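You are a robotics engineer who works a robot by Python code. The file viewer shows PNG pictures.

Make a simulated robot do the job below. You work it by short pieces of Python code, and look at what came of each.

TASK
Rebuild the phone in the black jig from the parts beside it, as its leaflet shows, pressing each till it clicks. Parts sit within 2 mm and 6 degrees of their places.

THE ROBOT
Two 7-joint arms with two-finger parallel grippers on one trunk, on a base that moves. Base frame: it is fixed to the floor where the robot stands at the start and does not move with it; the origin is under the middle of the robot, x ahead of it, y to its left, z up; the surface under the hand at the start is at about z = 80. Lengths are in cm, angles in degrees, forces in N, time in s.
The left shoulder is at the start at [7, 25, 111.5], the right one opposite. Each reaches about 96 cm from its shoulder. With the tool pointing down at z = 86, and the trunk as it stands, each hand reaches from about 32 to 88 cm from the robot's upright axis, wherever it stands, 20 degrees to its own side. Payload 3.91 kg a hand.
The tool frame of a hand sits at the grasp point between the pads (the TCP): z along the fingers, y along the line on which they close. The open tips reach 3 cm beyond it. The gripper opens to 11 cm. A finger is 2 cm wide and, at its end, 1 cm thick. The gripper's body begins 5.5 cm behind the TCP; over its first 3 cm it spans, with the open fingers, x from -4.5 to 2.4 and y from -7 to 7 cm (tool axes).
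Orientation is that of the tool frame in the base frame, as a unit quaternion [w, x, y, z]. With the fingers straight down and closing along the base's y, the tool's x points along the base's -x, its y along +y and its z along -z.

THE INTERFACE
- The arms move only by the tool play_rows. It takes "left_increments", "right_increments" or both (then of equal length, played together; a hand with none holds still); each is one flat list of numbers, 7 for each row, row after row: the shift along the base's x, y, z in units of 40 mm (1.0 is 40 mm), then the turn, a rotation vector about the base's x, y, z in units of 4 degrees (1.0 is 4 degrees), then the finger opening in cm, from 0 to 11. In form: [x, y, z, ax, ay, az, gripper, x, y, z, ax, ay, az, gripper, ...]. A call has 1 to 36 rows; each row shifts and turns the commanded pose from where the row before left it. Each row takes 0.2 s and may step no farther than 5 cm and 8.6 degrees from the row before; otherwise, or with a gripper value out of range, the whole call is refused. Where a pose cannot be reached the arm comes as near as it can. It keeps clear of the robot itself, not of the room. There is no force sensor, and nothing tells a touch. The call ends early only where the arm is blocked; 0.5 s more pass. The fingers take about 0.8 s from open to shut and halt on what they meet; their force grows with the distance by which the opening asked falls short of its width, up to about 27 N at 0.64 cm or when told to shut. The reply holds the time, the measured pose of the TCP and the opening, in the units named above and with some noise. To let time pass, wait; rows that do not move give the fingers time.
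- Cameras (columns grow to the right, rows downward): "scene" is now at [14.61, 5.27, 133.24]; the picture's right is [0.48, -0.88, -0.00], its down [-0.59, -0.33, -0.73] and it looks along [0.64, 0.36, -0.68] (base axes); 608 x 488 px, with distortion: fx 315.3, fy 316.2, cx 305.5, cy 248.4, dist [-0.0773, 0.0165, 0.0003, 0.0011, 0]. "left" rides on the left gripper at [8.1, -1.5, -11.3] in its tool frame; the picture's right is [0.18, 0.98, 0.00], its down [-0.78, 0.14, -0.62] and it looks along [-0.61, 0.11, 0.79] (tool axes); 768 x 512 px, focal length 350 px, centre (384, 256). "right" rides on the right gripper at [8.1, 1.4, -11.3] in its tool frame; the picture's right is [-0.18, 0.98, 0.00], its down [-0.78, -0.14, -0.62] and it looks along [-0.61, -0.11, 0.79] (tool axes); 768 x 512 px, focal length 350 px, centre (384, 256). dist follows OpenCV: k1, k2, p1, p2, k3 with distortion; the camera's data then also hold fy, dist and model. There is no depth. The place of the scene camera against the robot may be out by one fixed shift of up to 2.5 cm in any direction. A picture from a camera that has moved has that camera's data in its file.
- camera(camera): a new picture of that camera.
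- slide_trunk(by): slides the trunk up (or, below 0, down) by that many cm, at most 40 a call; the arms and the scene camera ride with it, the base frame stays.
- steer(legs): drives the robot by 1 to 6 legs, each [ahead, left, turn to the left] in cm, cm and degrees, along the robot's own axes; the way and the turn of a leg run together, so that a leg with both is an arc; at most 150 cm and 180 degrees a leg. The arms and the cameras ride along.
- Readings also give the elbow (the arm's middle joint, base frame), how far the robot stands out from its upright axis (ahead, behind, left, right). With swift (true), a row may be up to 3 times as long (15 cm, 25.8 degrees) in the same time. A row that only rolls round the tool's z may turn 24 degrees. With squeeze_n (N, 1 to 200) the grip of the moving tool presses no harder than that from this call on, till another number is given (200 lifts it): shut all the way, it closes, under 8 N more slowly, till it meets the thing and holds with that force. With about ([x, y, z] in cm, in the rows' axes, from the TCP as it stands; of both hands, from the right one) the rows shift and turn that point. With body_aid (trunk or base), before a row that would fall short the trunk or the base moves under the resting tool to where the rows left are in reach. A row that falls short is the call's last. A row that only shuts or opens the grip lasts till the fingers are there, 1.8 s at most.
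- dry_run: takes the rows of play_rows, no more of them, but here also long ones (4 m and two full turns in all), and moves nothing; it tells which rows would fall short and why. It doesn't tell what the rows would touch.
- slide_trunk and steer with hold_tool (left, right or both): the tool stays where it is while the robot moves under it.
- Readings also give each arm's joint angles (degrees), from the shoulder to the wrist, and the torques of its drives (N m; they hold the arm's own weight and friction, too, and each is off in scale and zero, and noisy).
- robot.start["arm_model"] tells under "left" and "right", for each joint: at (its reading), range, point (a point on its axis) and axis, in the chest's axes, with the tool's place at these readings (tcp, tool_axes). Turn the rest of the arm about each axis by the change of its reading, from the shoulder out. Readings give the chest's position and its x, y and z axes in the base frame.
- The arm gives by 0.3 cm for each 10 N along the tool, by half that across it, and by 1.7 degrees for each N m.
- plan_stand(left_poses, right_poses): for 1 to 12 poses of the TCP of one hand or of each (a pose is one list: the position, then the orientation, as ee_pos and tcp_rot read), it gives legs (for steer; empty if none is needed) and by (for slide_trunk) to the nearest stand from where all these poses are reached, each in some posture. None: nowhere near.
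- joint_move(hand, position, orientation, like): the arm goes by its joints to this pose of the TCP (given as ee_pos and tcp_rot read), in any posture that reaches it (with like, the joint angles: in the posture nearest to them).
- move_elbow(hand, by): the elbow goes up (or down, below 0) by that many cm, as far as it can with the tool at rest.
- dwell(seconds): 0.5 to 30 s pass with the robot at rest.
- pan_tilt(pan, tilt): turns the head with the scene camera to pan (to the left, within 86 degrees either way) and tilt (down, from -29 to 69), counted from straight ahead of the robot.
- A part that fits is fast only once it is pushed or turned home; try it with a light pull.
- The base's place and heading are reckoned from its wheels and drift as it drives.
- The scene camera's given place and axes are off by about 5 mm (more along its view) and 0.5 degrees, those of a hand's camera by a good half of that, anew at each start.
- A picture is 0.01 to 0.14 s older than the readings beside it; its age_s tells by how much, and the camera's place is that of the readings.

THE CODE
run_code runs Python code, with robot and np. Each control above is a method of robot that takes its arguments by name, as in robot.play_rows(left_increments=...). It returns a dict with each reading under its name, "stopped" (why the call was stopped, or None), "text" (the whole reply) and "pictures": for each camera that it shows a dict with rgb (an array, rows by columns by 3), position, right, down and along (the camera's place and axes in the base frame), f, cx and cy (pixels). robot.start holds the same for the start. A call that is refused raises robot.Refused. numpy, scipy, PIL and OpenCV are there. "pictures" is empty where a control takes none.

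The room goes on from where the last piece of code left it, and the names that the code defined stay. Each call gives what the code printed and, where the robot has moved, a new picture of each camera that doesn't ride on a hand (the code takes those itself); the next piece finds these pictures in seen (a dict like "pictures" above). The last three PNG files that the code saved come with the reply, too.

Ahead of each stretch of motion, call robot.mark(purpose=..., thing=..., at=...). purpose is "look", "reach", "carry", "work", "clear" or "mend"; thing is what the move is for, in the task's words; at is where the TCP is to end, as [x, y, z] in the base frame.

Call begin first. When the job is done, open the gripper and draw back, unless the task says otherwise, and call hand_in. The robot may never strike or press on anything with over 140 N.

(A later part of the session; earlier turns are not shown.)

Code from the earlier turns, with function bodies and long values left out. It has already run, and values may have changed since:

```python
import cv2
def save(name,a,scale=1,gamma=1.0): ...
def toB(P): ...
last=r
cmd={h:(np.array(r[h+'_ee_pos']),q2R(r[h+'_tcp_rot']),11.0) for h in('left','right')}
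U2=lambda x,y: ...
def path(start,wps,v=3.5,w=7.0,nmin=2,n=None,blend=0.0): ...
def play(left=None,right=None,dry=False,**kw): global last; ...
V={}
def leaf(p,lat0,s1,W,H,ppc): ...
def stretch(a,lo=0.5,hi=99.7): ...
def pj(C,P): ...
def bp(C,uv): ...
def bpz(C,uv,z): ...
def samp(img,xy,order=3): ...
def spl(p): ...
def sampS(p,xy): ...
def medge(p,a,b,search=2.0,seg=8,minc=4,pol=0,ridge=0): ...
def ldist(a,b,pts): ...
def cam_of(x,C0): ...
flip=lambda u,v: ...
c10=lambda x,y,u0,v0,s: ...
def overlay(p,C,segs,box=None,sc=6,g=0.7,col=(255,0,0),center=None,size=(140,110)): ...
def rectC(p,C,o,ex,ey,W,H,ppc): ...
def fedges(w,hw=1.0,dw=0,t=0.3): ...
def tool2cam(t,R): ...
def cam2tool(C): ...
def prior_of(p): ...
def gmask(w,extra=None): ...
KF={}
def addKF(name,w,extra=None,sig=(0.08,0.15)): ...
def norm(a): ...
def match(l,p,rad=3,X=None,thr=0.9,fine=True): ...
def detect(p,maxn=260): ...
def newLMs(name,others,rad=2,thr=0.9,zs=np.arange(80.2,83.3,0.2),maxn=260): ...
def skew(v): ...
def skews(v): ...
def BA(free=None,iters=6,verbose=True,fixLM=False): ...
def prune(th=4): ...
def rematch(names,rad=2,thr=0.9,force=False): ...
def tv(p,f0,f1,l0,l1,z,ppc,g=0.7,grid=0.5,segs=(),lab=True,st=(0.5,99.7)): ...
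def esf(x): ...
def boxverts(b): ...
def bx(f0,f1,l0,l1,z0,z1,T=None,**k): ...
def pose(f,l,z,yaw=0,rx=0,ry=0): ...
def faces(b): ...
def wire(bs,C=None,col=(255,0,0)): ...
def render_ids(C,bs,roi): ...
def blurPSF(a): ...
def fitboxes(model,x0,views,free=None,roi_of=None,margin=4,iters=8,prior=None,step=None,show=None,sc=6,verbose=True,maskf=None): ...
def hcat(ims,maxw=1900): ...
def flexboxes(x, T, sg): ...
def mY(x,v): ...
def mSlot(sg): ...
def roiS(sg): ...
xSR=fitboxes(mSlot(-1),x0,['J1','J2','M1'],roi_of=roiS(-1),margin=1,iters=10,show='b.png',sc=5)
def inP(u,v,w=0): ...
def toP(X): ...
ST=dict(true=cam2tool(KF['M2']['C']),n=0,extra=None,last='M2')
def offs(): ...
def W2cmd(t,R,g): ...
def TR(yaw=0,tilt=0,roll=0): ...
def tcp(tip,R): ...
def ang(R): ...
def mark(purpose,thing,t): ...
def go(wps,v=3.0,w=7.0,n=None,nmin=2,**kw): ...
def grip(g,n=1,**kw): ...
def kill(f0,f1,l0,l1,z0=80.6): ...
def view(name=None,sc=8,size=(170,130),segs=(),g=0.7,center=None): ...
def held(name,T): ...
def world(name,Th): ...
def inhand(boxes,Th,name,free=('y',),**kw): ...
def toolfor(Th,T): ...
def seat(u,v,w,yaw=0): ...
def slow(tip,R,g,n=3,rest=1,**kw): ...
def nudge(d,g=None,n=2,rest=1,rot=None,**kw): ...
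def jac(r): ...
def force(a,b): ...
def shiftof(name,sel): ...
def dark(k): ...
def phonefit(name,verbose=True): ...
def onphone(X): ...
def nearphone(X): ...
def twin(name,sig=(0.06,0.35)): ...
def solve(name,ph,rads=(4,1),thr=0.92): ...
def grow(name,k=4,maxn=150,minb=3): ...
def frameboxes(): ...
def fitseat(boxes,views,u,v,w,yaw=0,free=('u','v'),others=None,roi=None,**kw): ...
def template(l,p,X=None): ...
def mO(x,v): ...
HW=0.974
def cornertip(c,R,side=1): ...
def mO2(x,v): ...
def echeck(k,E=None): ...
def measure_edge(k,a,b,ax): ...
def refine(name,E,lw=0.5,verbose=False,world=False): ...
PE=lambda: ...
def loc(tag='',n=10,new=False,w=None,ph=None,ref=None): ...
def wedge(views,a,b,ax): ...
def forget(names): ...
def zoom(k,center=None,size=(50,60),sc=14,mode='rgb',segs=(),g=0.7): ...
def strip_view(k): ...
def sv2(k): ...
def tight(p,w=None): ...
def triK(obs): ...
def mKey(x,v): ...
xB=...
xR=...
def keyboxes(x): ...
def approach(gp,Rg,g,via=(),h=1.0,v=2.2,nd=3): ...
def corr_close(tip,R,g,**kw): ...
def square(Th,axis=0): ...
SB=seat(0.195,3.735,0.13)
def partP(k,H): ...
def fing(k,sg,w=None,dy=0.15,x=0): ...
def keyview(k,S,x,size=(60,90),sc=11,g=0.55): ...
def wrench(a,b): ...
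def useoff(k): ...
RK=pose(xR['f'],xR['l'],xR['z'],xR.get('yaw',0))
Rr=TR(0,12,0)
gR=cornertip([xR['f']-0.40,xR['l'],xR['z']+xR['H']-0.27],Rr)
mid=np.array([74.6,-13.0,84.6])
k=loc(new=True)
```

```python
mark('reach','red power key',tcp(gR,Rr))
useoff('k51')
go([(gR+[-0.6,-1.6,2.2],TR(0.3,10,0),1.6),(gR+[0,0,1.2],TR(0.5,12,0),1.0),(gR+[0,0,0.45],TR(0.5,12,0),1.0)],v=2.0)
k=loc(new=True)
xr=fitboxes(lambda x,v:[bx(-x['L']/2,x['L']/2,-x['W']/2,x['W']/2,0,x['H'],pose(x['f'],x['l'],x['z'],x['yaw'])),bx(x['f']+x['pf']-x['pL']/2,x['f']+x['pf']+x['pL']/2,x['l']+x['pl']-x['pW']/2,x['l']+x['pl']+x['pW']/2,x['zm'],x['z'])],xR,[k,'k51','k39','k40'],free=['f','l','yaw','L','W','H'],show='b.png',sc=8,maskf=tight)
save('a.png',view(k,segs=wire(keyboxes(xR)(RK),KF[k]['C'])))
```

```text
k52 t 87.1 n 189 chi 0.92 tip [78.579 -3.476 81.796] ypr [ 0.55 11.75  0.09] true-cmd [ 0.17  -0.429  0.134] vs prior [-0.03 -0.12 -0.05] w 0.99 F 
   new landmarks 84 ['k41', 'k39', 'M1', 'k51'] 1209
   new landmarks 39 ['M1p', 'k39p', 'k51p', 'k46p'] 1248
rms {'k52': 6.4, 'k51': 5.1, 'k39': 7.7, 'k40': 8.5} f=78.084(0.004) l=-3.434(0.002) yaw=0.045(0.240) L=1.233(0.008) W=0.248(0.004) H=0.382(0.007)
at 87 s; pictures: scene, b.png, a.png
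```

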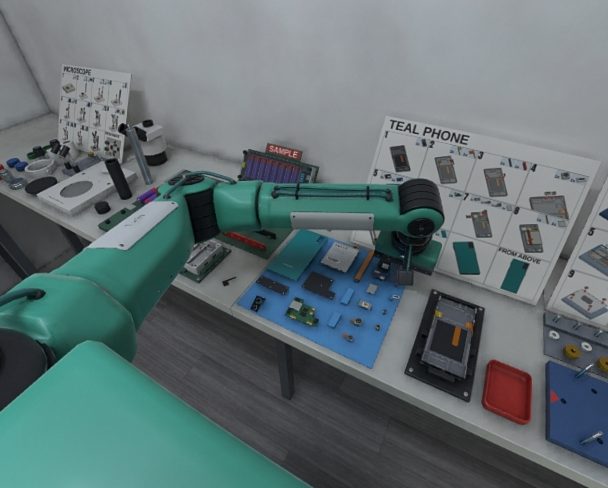

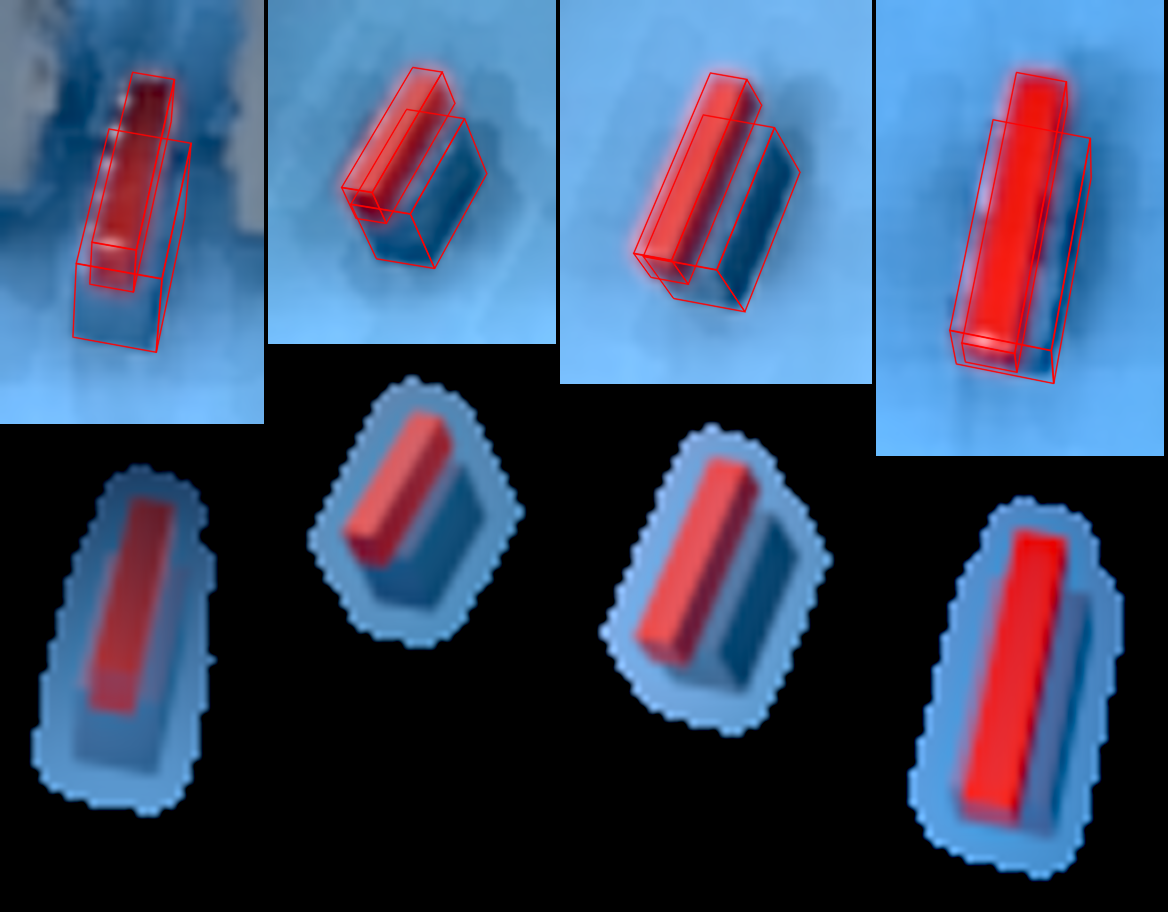

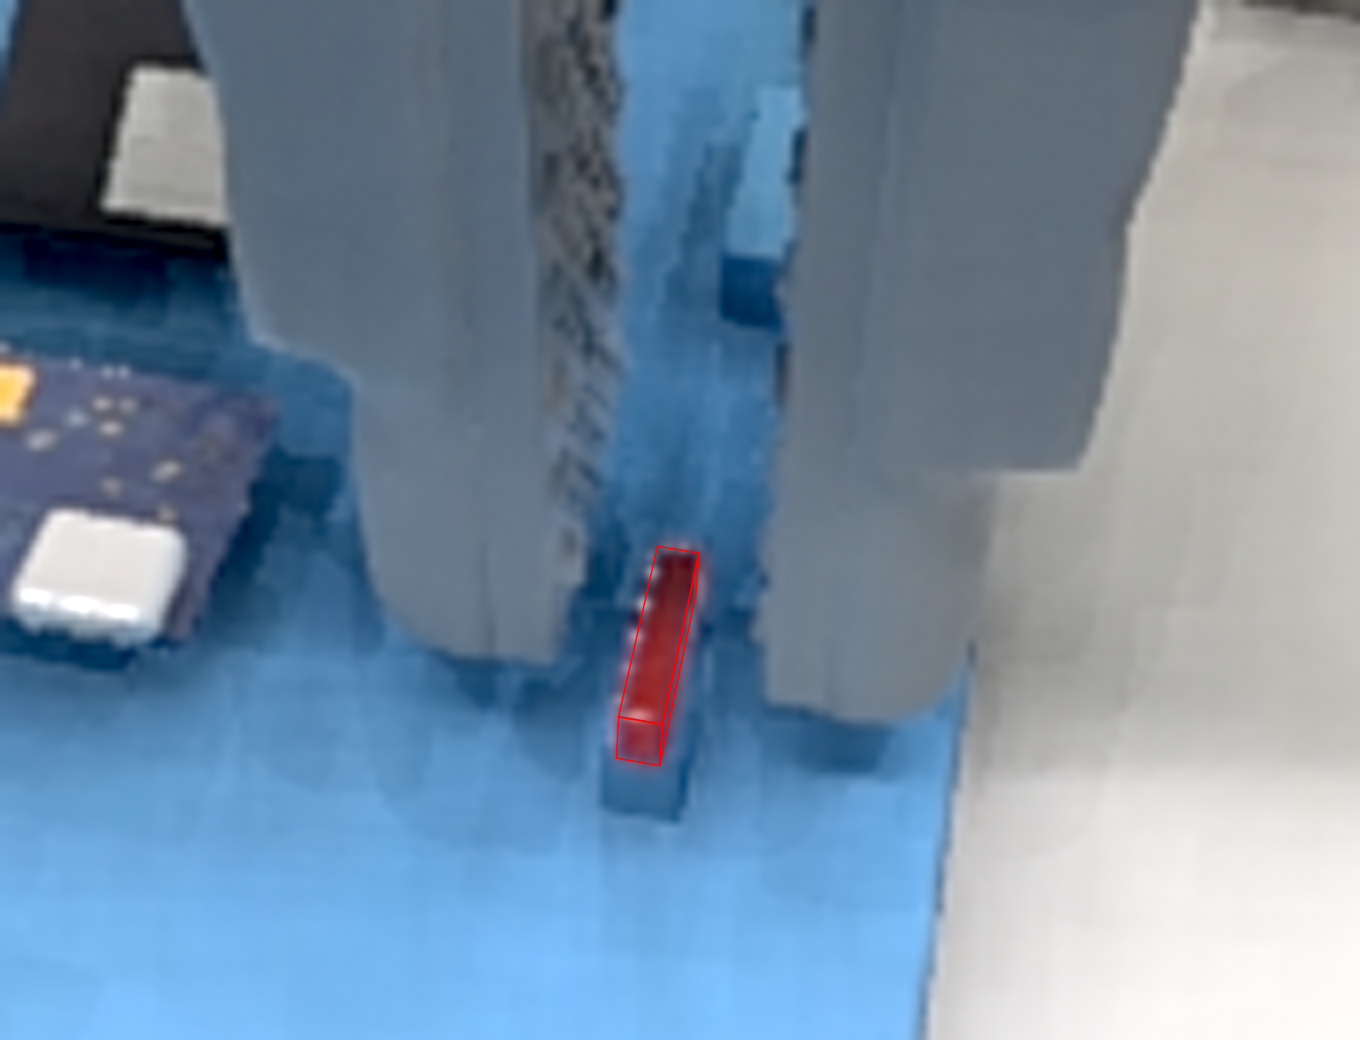

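```python
xR.update(xr);RK=pose(xR['f'],xR['l'],xR['z'],xR['yaw'])
Rr=TR(0.2,12,0);gR=cornertip([xR['f']-0.42,xR['l'],xR['z']+xR['H']-0.27],Rr)
def down_close(tip,R,g,n=2,rest=1,**kw):
    P=W2cmd(tcp(tip,R),R,cmd['left'][2]);ps=path(cmd['left'],[P],n=n)
    return play(ps+[P]*rest+[(P[0],P[1],float(g))],**kw)
down_close(gR,Rr,0.12)
kill(77.2,79,-3.9,-3,81.0)
k=loc();print(gR)
HR=square(held(k,RK));print(HR[0],held(k,RK)[0])
save('a.png',hcat([zoom(k),zoom(k,segs=wire(keyboxes(xR)(world(k,HR)),KF[k]['C']))]))
```

```text
k53 t 88.3 n 263 chi 0.86 tip [78.612 -3.51  81.364] ypr [ 0.06 12.36 -0.06] true-cmd [ 0.147 -0.504  0.09 ] vs prior [-0.01 -0.05  0.01] w 0.19 F 
[78.61645292 -3.43073437 81.4040347 ]
[0.57452839 0.         3.15404263] [0.57452839 0.07649604 3.15404263]
at 88 s; pictures: scene, a.png
```

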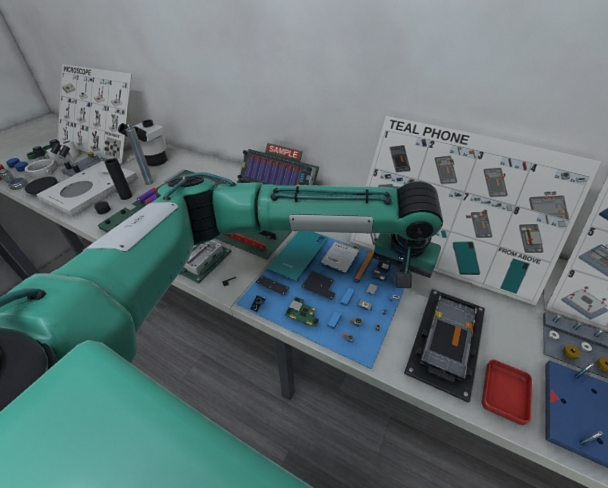

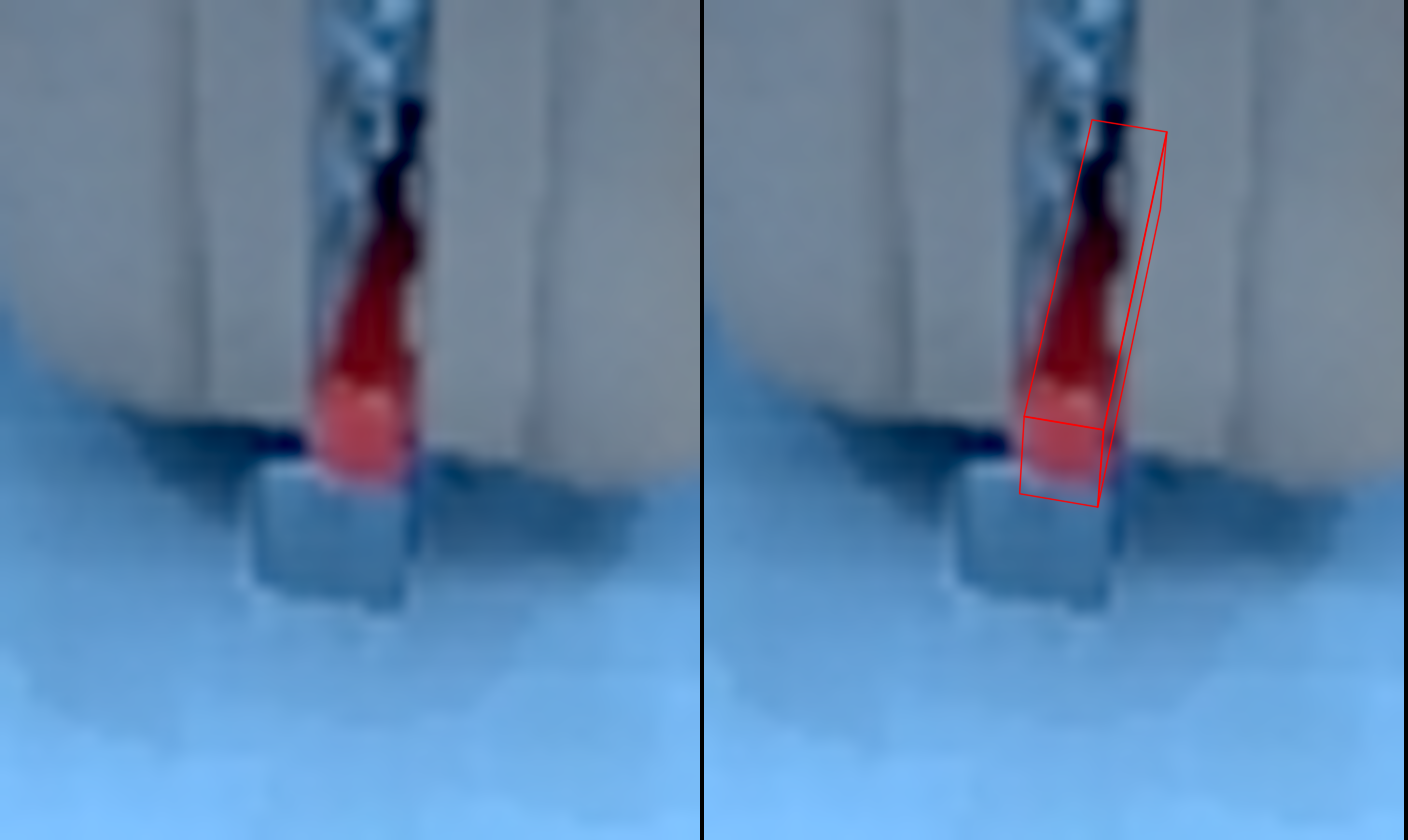

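```python
blk=bx(78.072-0.006-0.49,78.072-0.006+0.49,-3.443-0.245,-3.443+0.245,80.39,81.09)
ims=[zoom(kk,center=RK[0],size=(36,50),sc=16,segs=wire([blk],KF[kk]['C'],(255,255,0))+wire(keyboxes(xR)(RK if kk=='k52' else world(k,HR)),KF[kk]['C'])) for kk in('k52','k53')]
ims+=[zoom('k53',center=RK[0],size=(36,50),sc=16,mode='rb')]
save('a.png',hcat(ims))
```

```text
at 88 s; pictures: a.png
```

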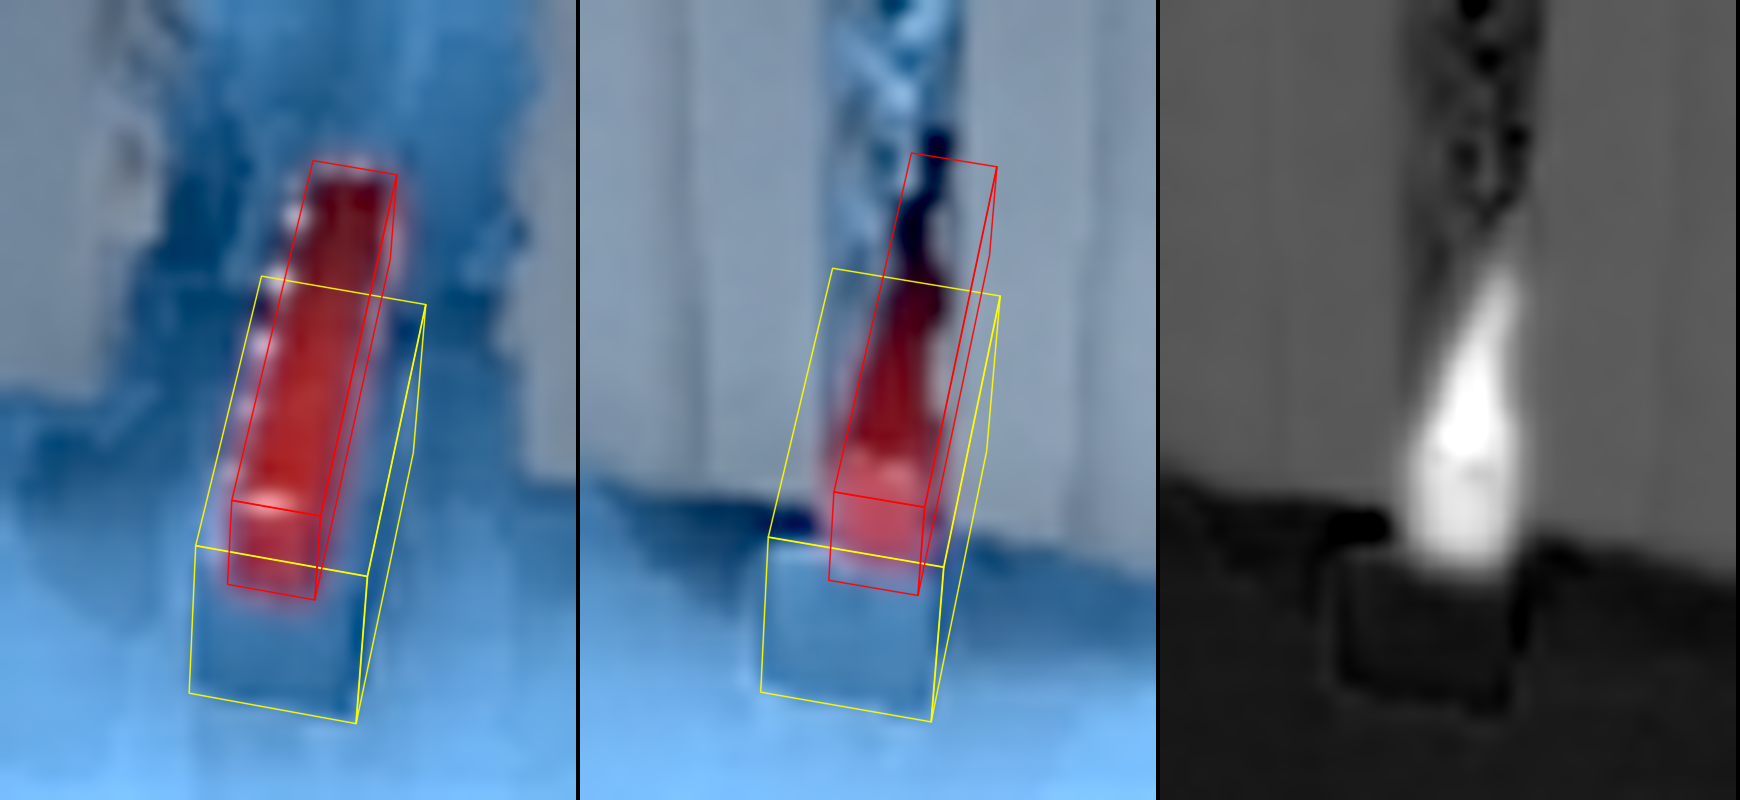

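```python
Tn=world('k53',HR);HR=square(held('k53',(Tn[0]+[0.025,0,0.07],Tn[1])))
print(xSR)
SR=seat((xSR['n0']+xSR['n1'])/2,-3.735,0.13)
tp,Rp=toolfor(HR,SR);print(toP(tp),ang(Rp),toP(tp+Rp@[HW,0,0]))
mark('carry','red power key',tcp(tp+[0,0,0.28],Rp))
go([(KF['k53']['tip']+[0,0,1.2],Rr,0.12),(np.array([77.3,-7.5,84.0]),Rp,0.12),(tp+[0.5,1.8,2.0],Rp,0.12),(tp+[0,0,1.3],Rp,0.12),(tp+[0,0,0.75],Rp,0.12)],v=2.2)
k=loc(new=True);print(partP(k,HR))
save('a.png',hcat([zoom(k,size=(50,70),sc=14),zoom(k,size=(50,70),sc=14,segs=wire(keyboxes(xR)(world(k,HR)),KF[k]['C'])+wire(keyboxes(xR)(SR),KF[k]['C'],(0,255,0)))]))
save('b.png',KF[k]['rgb'][::-1,::-1],2,0.8)
```

```text
{'z': 81.92271354208057, 'yaw': -0.20346735311630795, 'wi': 3.6202541695256225, 'wt': 0.13460831697638212, 'wh': 0.5643075424307724, 'n0': -0.021169802602799808, 'n1': 1.3221633008604603, 'si': 3.565581184717457, 'so': 3.8546703037229366, 'sh': 0.1389859906756605, 'r0': -0.584334232601498, 'r1': 1.3166822152482893, 'ri': 3.339465322515192, 'ro': 3.45090284284975, 'rh': 0.12928742902449725, 'c0': 1.2252241262654406, 'c1': 1.3275054037397318, 'cl': 3.1407360251785685, 'ch': 0.09887261938147347, 'd1': 0.7862352745458694, 'dw': 2.7746313331116816, 'b1': -2.011919443757128, 'bi': 3.2403713035278576, 'bh': 0.21790993884533702, 'p0': 2.8734357826334493, 'p1': 3.4330140445370936, 'pi': 3.3228077116394914, 'ph': 0.4575784945004278}
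[ 1.15371238 -3.735       0.33349643] [-1.80000000e-01  1.23648145e+01 -1.24240417e-17] [ 0.20230531 -3.735       0.12492844]
k54 t 91.5 n 131 chi 1.09 tip [ 72.597 -19.502  83.134] ypr [-1.000e-02  1.217e+01  2.000e-02] true-cmd [ 0.112 -0.444  0.224] vs prior [0.05 0.01 0.03] w 0.19 F 
   phone: n 65 76 chi 1.06 tip in P [ 1.104 -3.714  1.207] ypr [-0.35 12.34  0.08] | frame shift [-0.019  0.035  0.008] rot [-0.06  0.17  0.32] rise at tip 0.009
   new landmarks 48 ['k50', 'k38', 'k51', 'k47'] 1296
   new landmarks 67 ['k49p', 'k38p', 'k51p', 'k47p'] 1363
(array([ 0.601, -3.713,  1.003]), array([-0.15,  0.02,  0.08]))
at 92 s; pictures: scene, a.png, b.png
```

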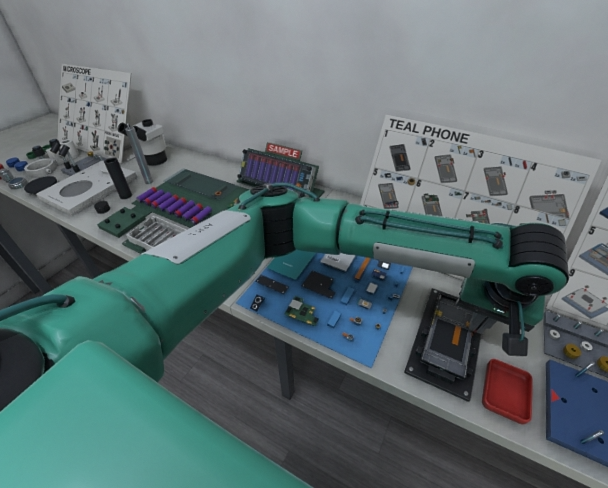

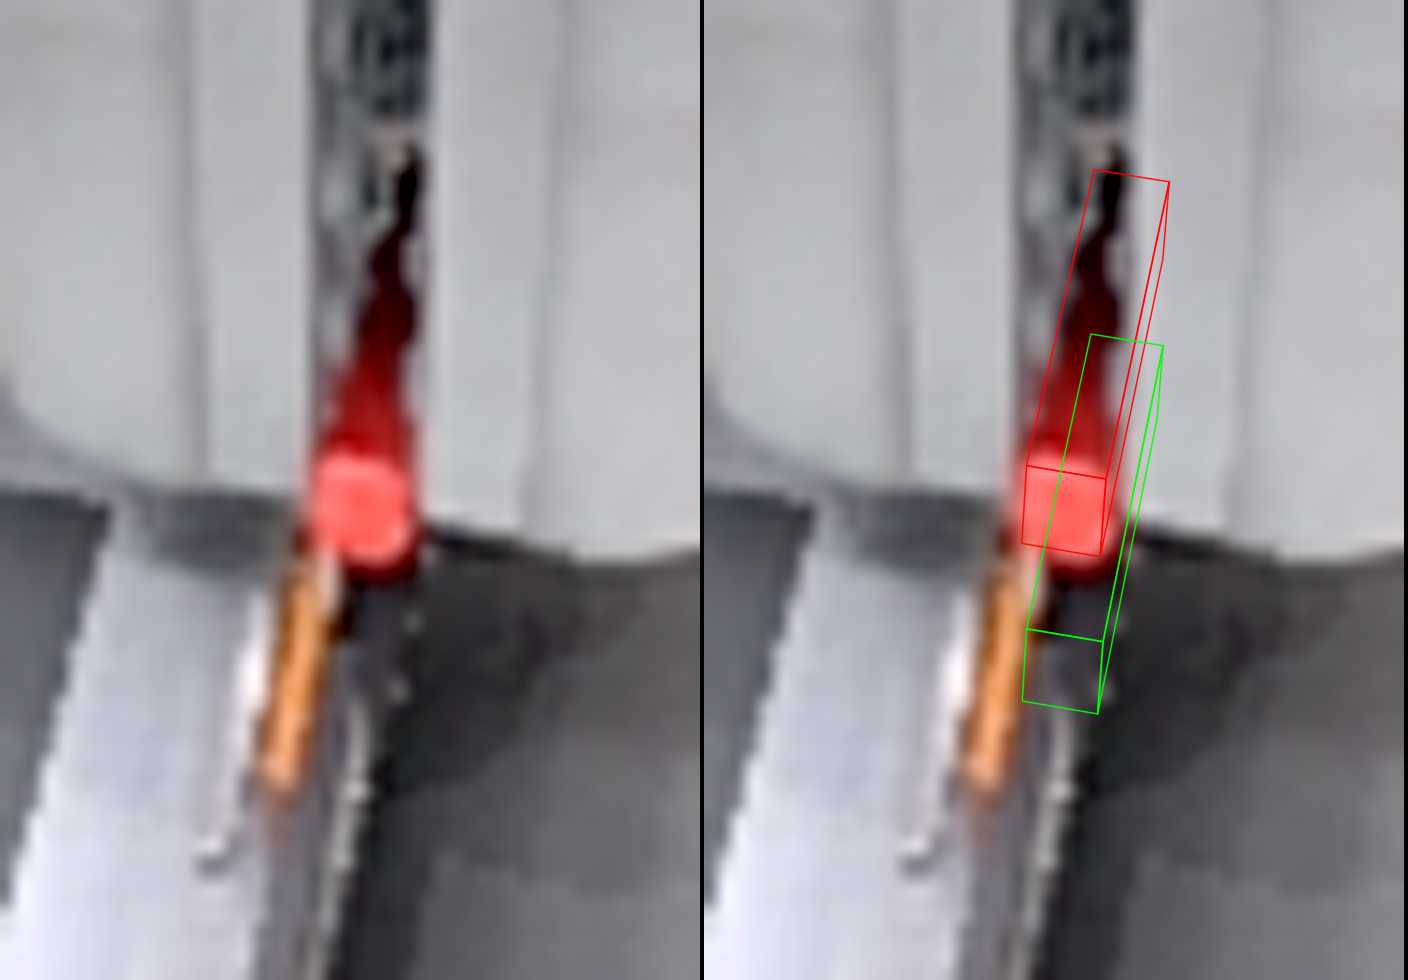

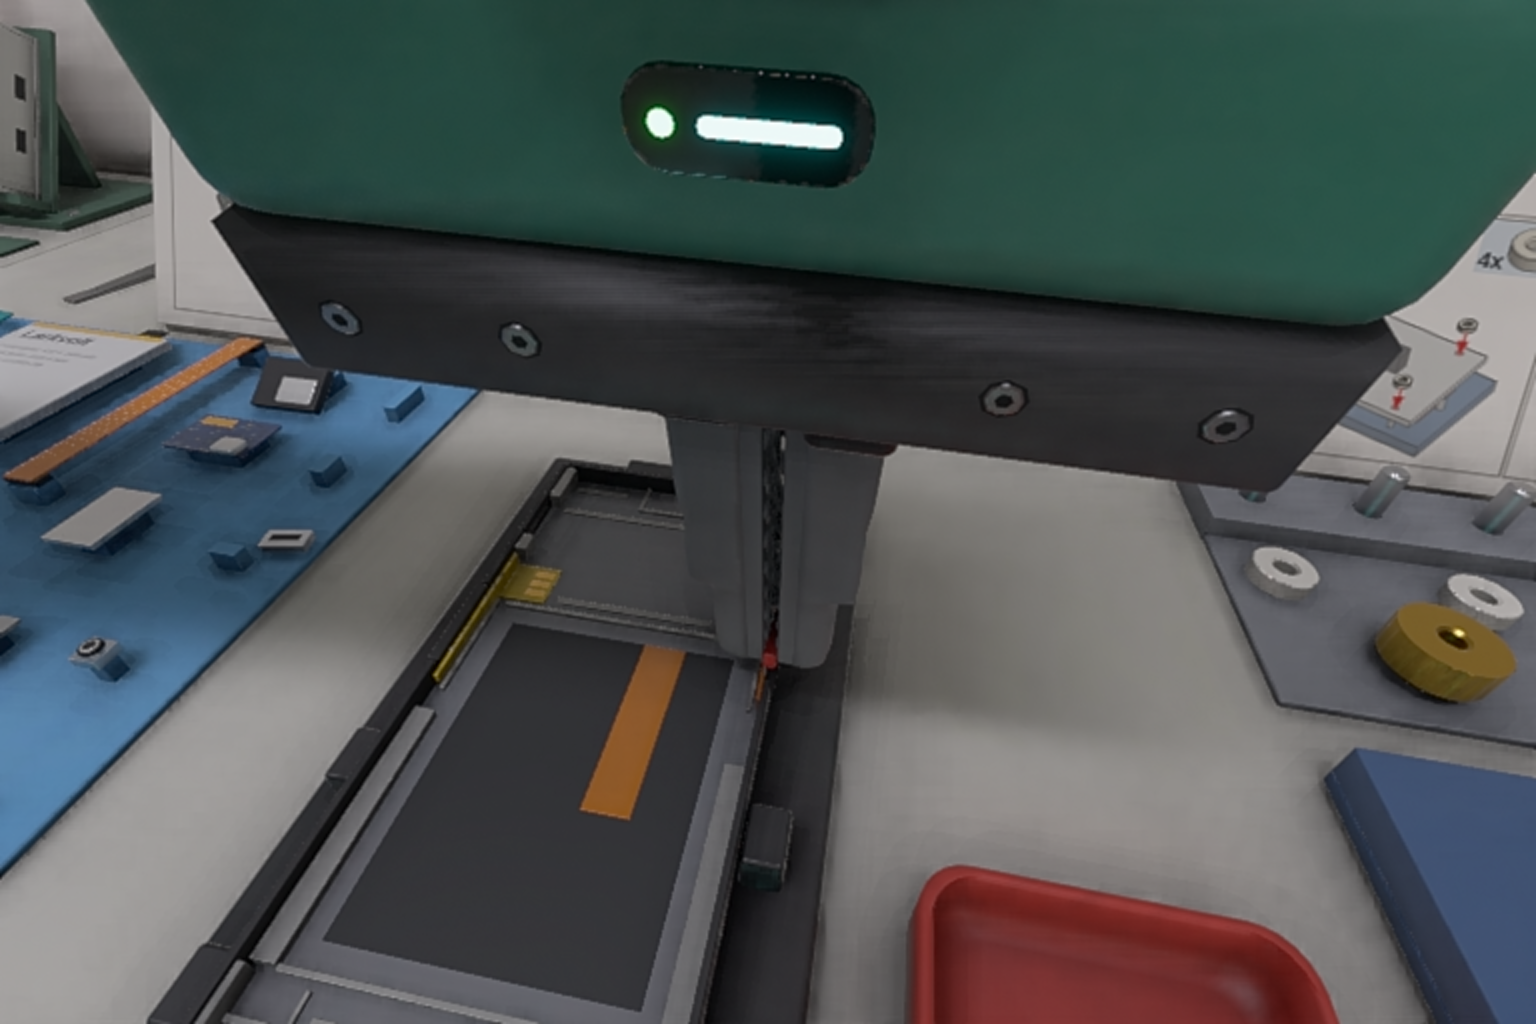

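```python
tp,Rp=toolfor(HR,seat(0.65,-3.735,0.66))
slow(tp,Rp,0.12,n=2)
k=loc();print(partP(k,HR))
def kv(k,H,x,S,size=(50,70)): return hcat([zoom(k,size=size,sc=14),zoom(k,size=size,sc=14,segs=wire(keyboxes(x)(world(k,H)),KF[k]['C'])+wire(frameboxes()[9:12],KF[k]['C'],(0,255,0)))])
save('a.png',kv(k,HR,xR,SR))
```

```text
k55 t 92.3 n 166 chi 1.15 tip [ 72.772 -19.454  82.773] ypr [-0.   12.16  0.04] true-cmd [ 0.239 -0.378  0.208] vs prior [ 0.16 -0.02  0.03] w 0.19 F 
   phone: n 114 76 chi 1.13 tip in P [ 1.278 -3.664  0.852] ypr [-0.33 12.33  0.07] | frame shift [-0.018  0.033  0.005] rot [-0.03  0.17  0.32] rise at tip 0.004
(array([ 0.775, -3.663,  0.649]), array([-0.14,  0.03,  0.07]))
at 92 s; pictures: scene, a.png
```

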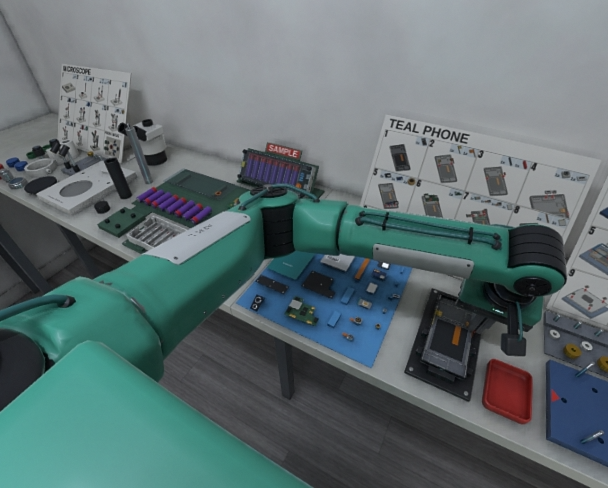

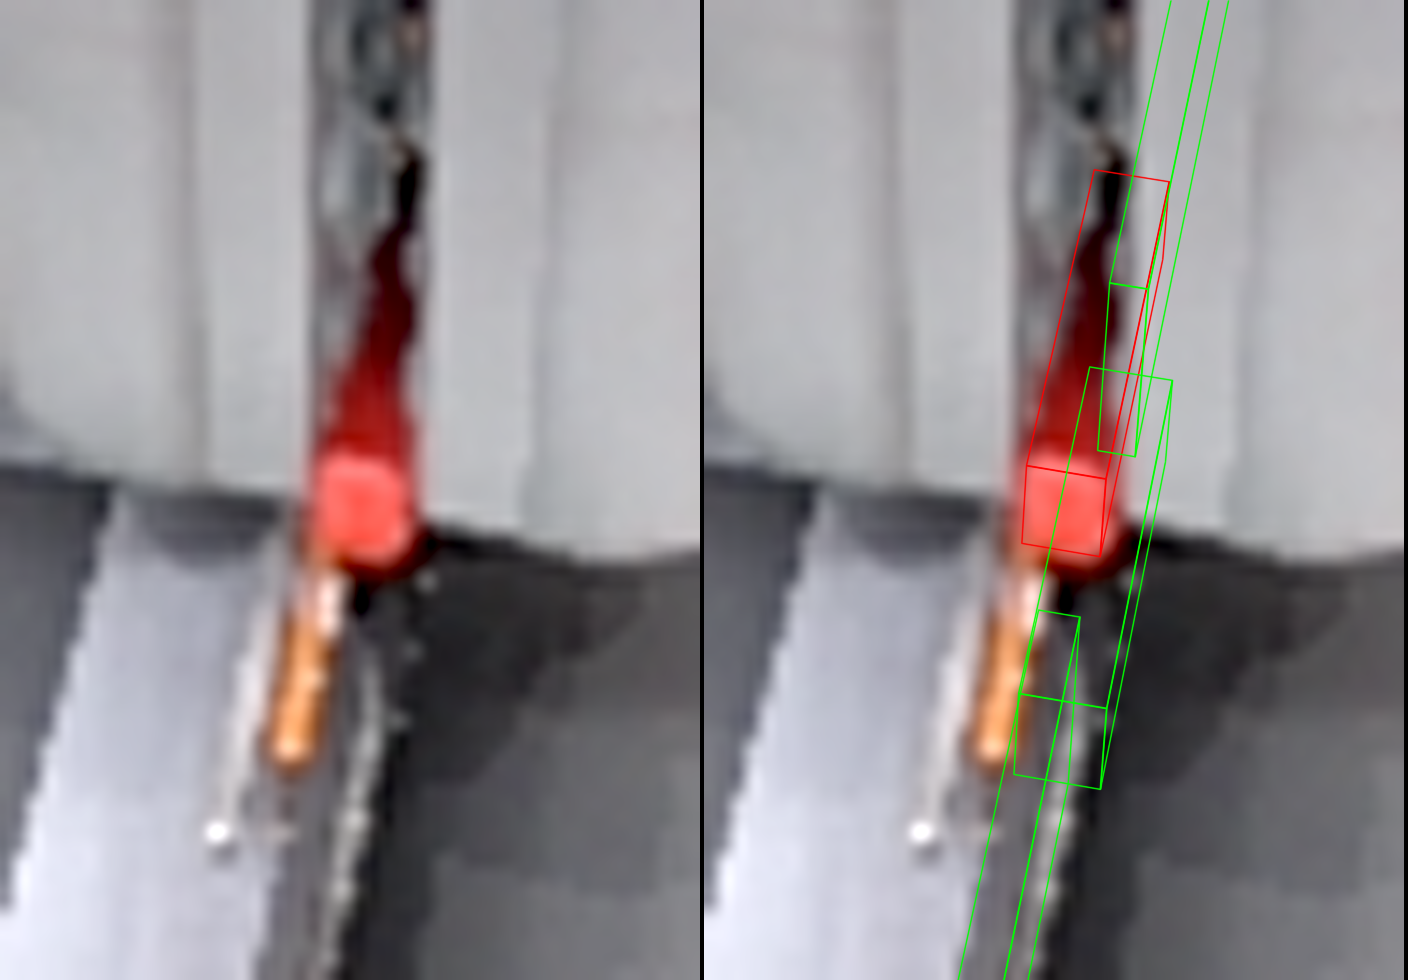

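```python
print(last['text'][:1500])
for i in range(39,56):
    p=KF['k%d'%i];t,R=cam2tool(p['C']);r=p['read'];m=toB(np.array(r['left_ee_pos']));c=toB(p['cmd'][0])
    cp=toB(np.array(p['position']))
    print(i,r['time'],'true-cmd',(t-c).round(2),'true-meas',(t-m).round(2),'cam',(p['C'][1]-cp).round(2),'meas-cmd',(m-c).round(2),np.array(r['left_joint angles']) if 'left_joint angles' in r else list(r))
```

```text
time: 92.3
left_ee_pos: [73.79, 10.89, 85.64]
left_tcp_rot: [0.105, -0.203, 0.973, 0.022]
left_width: 0.19
left_joint angles: [73.7, 9.3, -81.8, 95.5, 61.9, -95.5, 83.5]
left_joint torques: [24.4, -3.11, 9.89, 2.65, -0.48, -0.17, 0.07]
left_elbow: [50.54, 40.72, 100.5]
right_ee_pos: [71.15, -18.43, 108.33]
right_tcp_rot: [0.0, -0.203, 0.979, 0.0]
right_width: 10.99
right_joint angles: [103.9, 70.6, -77.0, 126.5, -70.2, 107.6, -120.9]
right_joint torques: [11.68, -3.31, 7.84, -3.27, -0.18, -0.02, -0.04]
right_elbow: [64.14, -52.99, 115.65]
left joints allow a turn about the tool's z of: [260.0, -100.0]
trunk travel left (down, up): [-55.0, 39.0]
robot x, y, heading: [20.15, -4.31, 22.8]
stands out: [58.5, 29.0, 35.5, 69.8]
chest position: [20.64, -4.14, 111.38]
chest axes: [[0.9214, 0.3886, -0.0036], [-0.3886, 0.9214, 0.0015], [0.0039, 0.0, 1.0]]
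head pan, tilt: [28.9, 42.5]
39 71.9 true-cmd [ 0.24 -0.47  0.22] true-meas [-0.04 -0.    0.1 ] cam [ 0.31  0.35 -0.17] meas-cmd [ 0.27 -0.47  0.12] [ 75.   17.7 -76.5  84.4  74.7 -96.8  64.6]
40 73.8 true-cmd [ 0.07 -0.45  0.21] true-meas [ 0.03  0.02 -0.07] cam [ 0.3   0.3  -0.26] meas-cmd [ 0.04 -0.47  0.28] [ 73.9  23.4 -77.2  82.2  74.4 -93.7  57.2]
41 74.5 true-cmd [ 0.06 -0.41  0.22] true-meas [-0.12 -0.13 -0.05] cam [ 0.35  0.19 -0.22] meas-cmd [ 0.19 -0.29  0.27] [ 74.   23.3 -77.4  82.2  74.  -93.6  56.7]
42 76.8 true-cmd [ 0.3  -0.41  0.07] true-meas [ 0.02 -0.02  0.04] cam [ 0.31  0.3  -0.15] meas-cmd [ 0.27 -0.39  0.03] [ 72.4  18.1 -78.2  97.2  73.8 -98.2  76.5]
43 77.5 true-cmd [ 0.31 -0.43  0.11] true-meas [ 0.02 -0.07  0.05] cam [ 0.42  0.45 -0.22] meas-cmd [ 0.29 -0.36  0.06] [ 72.3  18.4 -78.2  98.1  73.3 -98.1  78.1]
44 78.3 true-cmd [ 0.31 -0.33  0.14] true-meas [0.02 0.07 0.04] cam [ 0.26  0.3  -0.1 ] meas-cmd [ 0.29 -0.4   0.09] [ 71.7  18.8 -78.   98.1  73.2 -97.4  77.7]
45 79.0 true-cmd [ 0.27 -0.28  0.23] true-meas [0.03 0.07 0.04] cam [ 0.4   0.26 -0.09] meas-cmd [ 0.24 -0.35  0.18] [ 71.6  18.8 -78.1  98.3  73.  -97.3  77.9]
46 79.3 true-cmd [ 0.23 -0.25  0.18] true-meas [ 0.11  0.02 -0.  ] cam [ 0.45  0.39 -0.26] meas-cmd [ 0.12 -0.28  0.19] [ 71.6  18.7 -78.1  98.3  72.9 -97.4  78. ]
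47 79.8 true-cmd [ 0.07 -0.37  0.08] true-meas [0.1  0.03 0.12] cam [ 0.44  0.34 -0.26] meas-cmd [-0.03 -0.4  -0.04] [ 71.6  18.6 -78.3  98.4  72.8 -97.4  78.2]
48 81.6 true-cmd [ 0.11 -0.36  0.04] true-meas [0.05 0.01 0.01] cam [ 0.38  0.42 -0.21] meas-cmd [ 0.06 -0.37  0.03] [ 73.1  13.6 -78.8  93.9  74.3 -97.   78.2]
49 82.4 true-cmd [ 0.14 -0.42  0.51] true-meas [0.17 0.01 0.07] cam [ 0.48  0.39 -0.19] meas-cmd [-0.03 -0.43  0.44] [ 73.   13.4 -78.9  93.6  74.  -96.9  78. ]
50 83.0 true-cmd [ 0.15 -0.46  0.63] true-meas [-0.02  0.1   0.04] cam [ 0.39  0.39 -0.23] meas-cmd [ 0.17 -0.56  0.59] [ 72.9  13.5 -78.9  93.6  74.  -96.8  77.8]
51 84.7 true-cmd [ 0.2  -0.37  0.18] true-meas [-0.11 -0.04  0.02] cam [ 0.42  0.34 -0.15] meas-cmd [ 0.31 -0.33  0.17] [ 75.2  16.6 -78.   94.5  72.1 -97.3  75.6]
52 87.1 true-cmd [ 0.17 -0.43  0.13] true-meas [-0.05 -0.07 -0.01] cam [ 0.37  0.16 -0.18] meas-cmd [ 0.22 -0.36  0.14] [ 72.5  29.  -79.4  99.4  64.  -90.1  69.2]
53 88.3 true-cmd [ 0.15 -0.5   0.09] true-meas [ 0.04 -0.04 -0.02] cam [ 0.32  0.29 -0.05] meas-cmd [ 0.11 -0.46  0.11] [ 72.1  29.2 -79.6  99.6  63.1 -89.3  68.9]
54 91.5 true-cmd [ 0.11 -0.44  0.22] true-meas [0.08 0.02 0.04] cam [ 0.39  0.35 -0.07] meas-cmd [ 0.03 -0.46  0.19] [ 73.9   9.2 -81.6  95.9  62.2 -95.8  83.8]
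55 92.3 true-cmd [ 0.24 -0.38  0.21] true-meas [ 0.13 -0.02  0.07] cam [ 0.55  0.31 -0.1 ] meas-cmd [ 0.11 -0.36  0.14] [ 73.7   9.3 -81.8  95.5  61.9 -95.5  83.5]
at 92 s; pictures: none, as the robot has not moved
```

```python
tp,Rp=toolfor(HR,seat(0.645,-3.725,0.65))
slow(tp,Rp,0.12,n=1,rest=0)
k=loc();print(partP(k,HR))
save('a.png',kv(k,HR,xR,SR))
```

```text
k56 t 92.8 n 161 chi 1.04 tip [ 72.634 -19.57   82.777] ypr [-0.02 12.19  0.03] true-cmd [ 0.232 -0.435  0.21 ] vs prior [0.07 0.05 0.1 ] w 0.19 F 
   phone: n 105 76 chi 1.12 tip in P [ 1.144 -3.779  0.846] ypr [-0.37 12.37  0.15] | frame shift [-0.021  0.032  0.01 ] rot [-0.12  0.18  0.32] rise at tip 0.014
(array([ 0.641, -3.777,  0.642]), array([-0.15, -0.01,  0.15]))
at 93 s; pictures: scene, a.png
```

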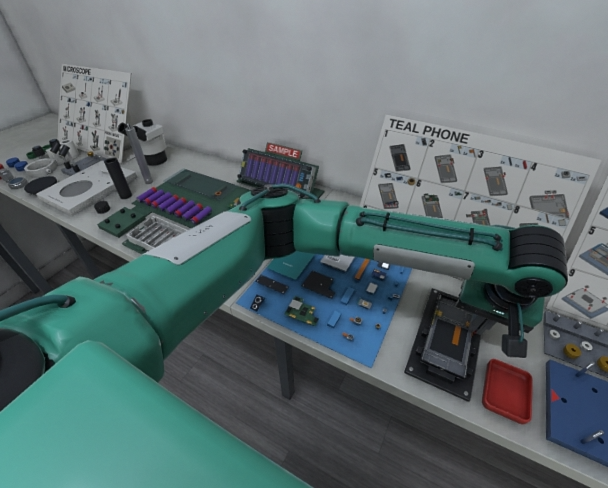

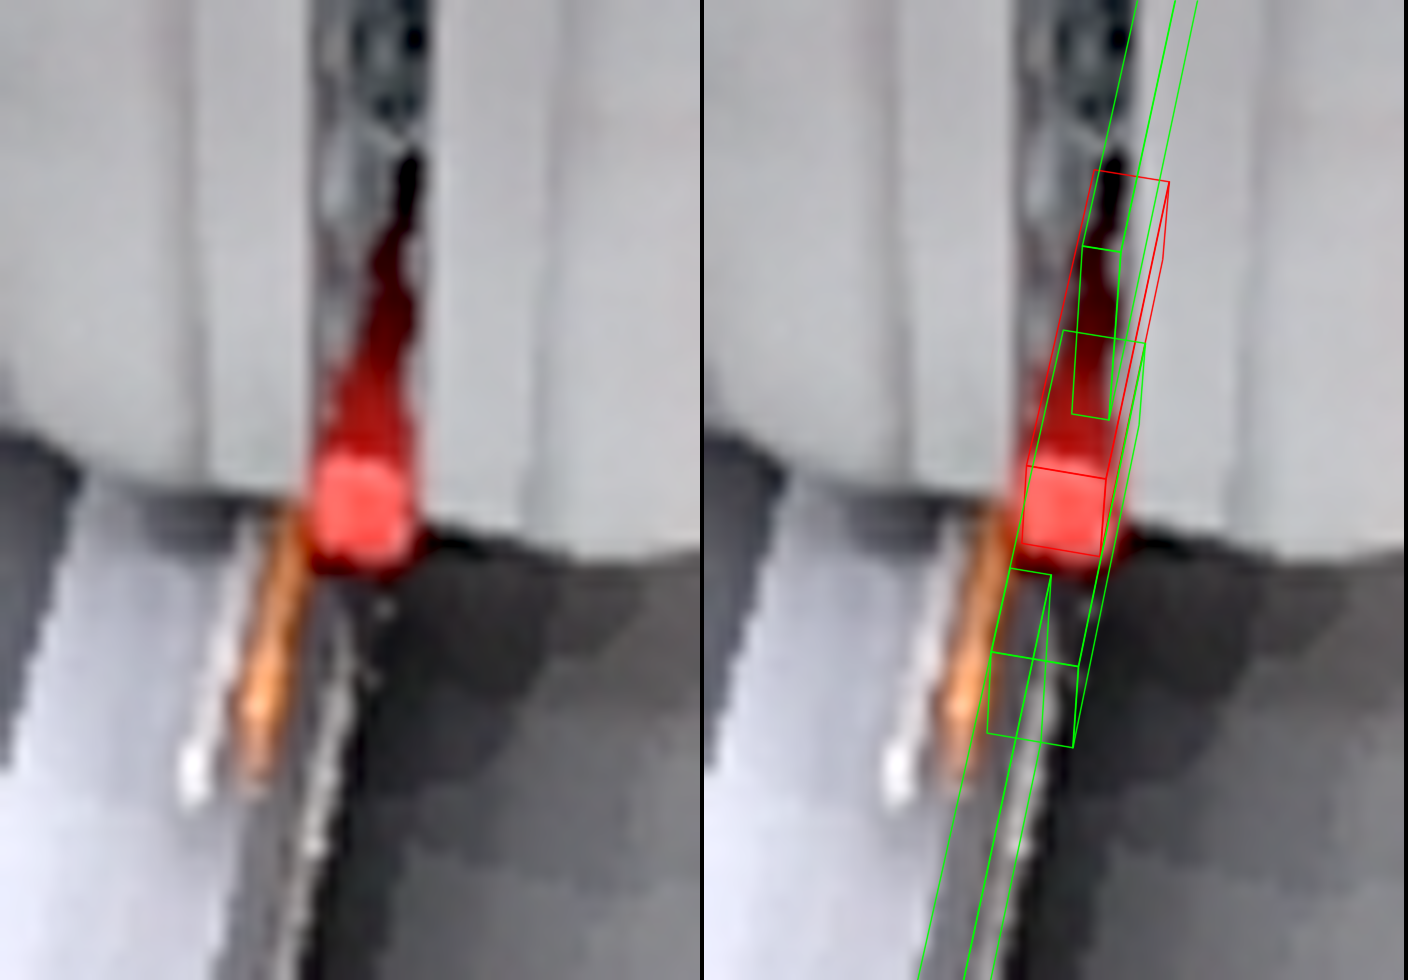

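```python
tp,Rp=toolfor(HR,seat(0.64,-3.735,0.42))
slow(tp,Rp,0.12,n=1,rest=1)
k=loc(ref='k56');print(partP(k,HR),toP(KF[k]['tip']+KF[k]['R']@[HW,0,0]))
save('a.png',kv(k,HR,xR,SR))
```

```text
k57 t 93.3 n 153 chi 1.16 tip [ 72.669 -19.573  82.532] ypr [ 0.54 12.39 -0.35] true-cmd [ 0.256 -0.474  0.184] vs prior [0.07 0.03 0.01] w 0.19 F [-0.2  0.4  1.8]
   phone: n 109 76 chi 1.16 tip in P [ 1.187 -3.785  0.611] ypr [ 0.25 12.57 -0.32] | frame shift [-0.027  0.036  0.004] rot [-0.04  0.18  0.28] rise at tip 0.003
(array([ 0.684, -3.789,  0.406]), array([ 0.37, -0.21, -0.31])) [ 0.23617933 -3.79182915  0.3989523 ]
at 93 s; pictures: scene, a.png
```

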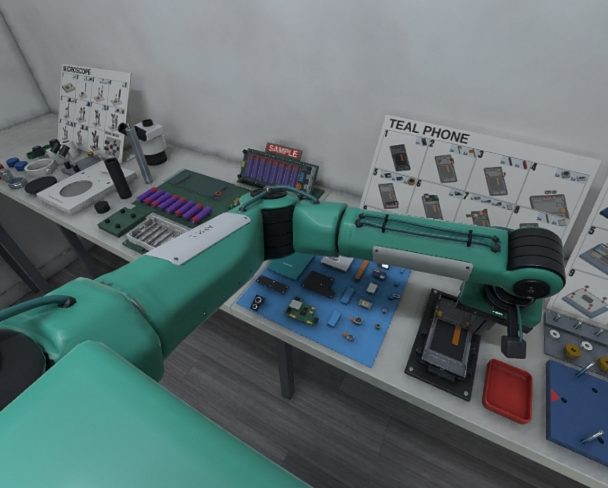

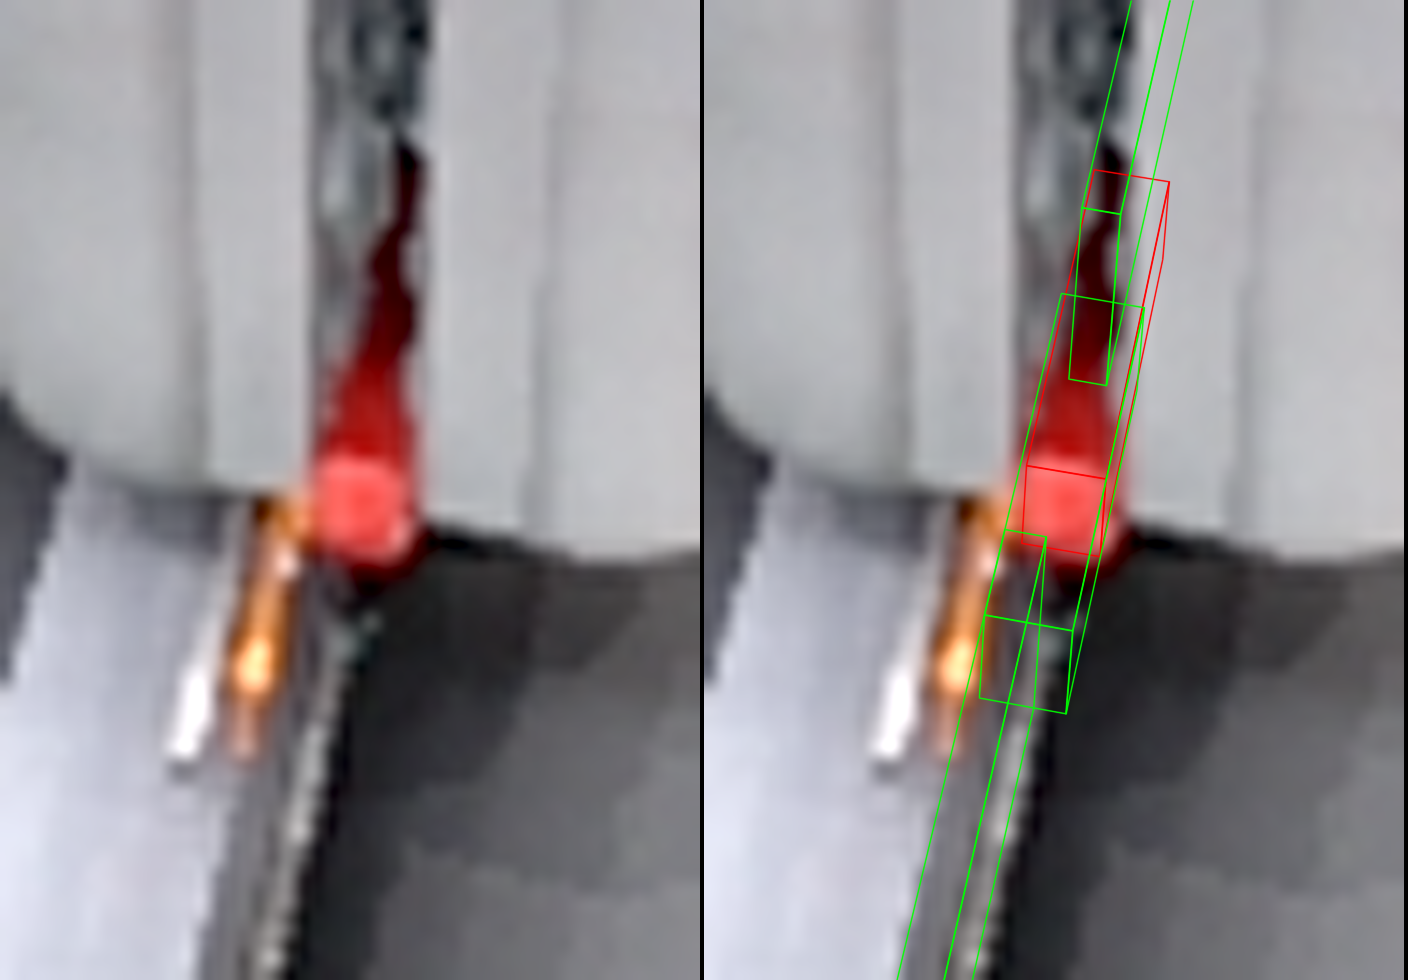

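```python
ims=[]
c=pj(KF['k57p']['C'],world('k57p',HR)[0]+[0,0,.2]);u0,v0=int(c[0])-12,int(c[1])-16
for kk in ['k53','k54','k55','k56','k57']:
    a=KF[kk]['rgb'][v0:v0+40,u0:u0+22][::-1,::-1].astype(np.float32)
    a=a/np.median(a[:20,:4].reshape(-1,3),0)*150
    ims.append(255*(np.clip(cv2.resize(a,None,fx=16,fy=16,interpolation=cv2.INTER_CUBIC),0,255)/255)**0.6)
save('a.png',hcat(ims))
np.set_printoptions(linewidth=200)
for kk in ['k54','k55','k56','k57']:
    a=KF[kk]['rgb'][v0:v0+40,u0:u0+22][::-1,::-1].astype(np.float32);a=a/np.median(a[:20,:4].reshape(-1,3),0)*100
    print(kk,(a[...,0]-a[...,1]).max(1).round().astype(int))
    print(kk,a[:,10:14,1].min(1).round().astype(int))
```

```text
k54 [  1   2   1   1   2   2   2   5   7   7   4   3   3   4   6   8  11  12  14  17  21  25  30  37  47  56  63  70  76  83 101 126 142 150 151 147 132  98  53  42]
k54 [14 13 24 24 20 22 40 59 30 14  2  0  9 14 21 52 53 53 33 13 10 13 31 58 64 70 71 60 40 40 43 49 50 45 30 31 14  7  2  9]
k55 [  7   5   2   2   2   2   2   3   4   4   2   2   2   4   9  12  15  18  20  23  25  29  33  39  49  59  66  72  75  80  93 113 127 132 134 131 120  89  50  37]
k55 [39 36 32 37 47 49 52 61 29  7  2  2  8 13 20 49 51 48 30 15 14 16 31 56 63 68 68 57 40 38 43 46 46 42 27 22  0  0  2 14]
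k56 [  1   1   1   1   1   1   1   1   1   1   2   3   4   6   9  12  15  18  20  22  26  29  33  41  50  61  69  75  79  83  97 117 131 136 136 134 121  88  51  51]
k56 [ 3  8 24 28 24 18 36 57 34  3  1  1  8 13 20 51 54 52 33 15 14 16 32 57 62 68 68 56 39 38 41 45 47 45 30 24  0  5  8 13]
k57 [  1   0   1   1   1   0   1   1   1   5  10  12  12  12  13  14  17  19  20  22  25  30  34  43  53  63  71  75  80  84  97 112 119 119 117 112 100  73  41  44]
k57 [ 6 22 27 26 28 30 48 65 30  2  3  5 11 16 24 51 53 52 35 15 14 16 30 55 62 67 64 52 35 35 38 42 43 40 27 22  0  5  5  9]
at 93 s; pictures: a.png
```

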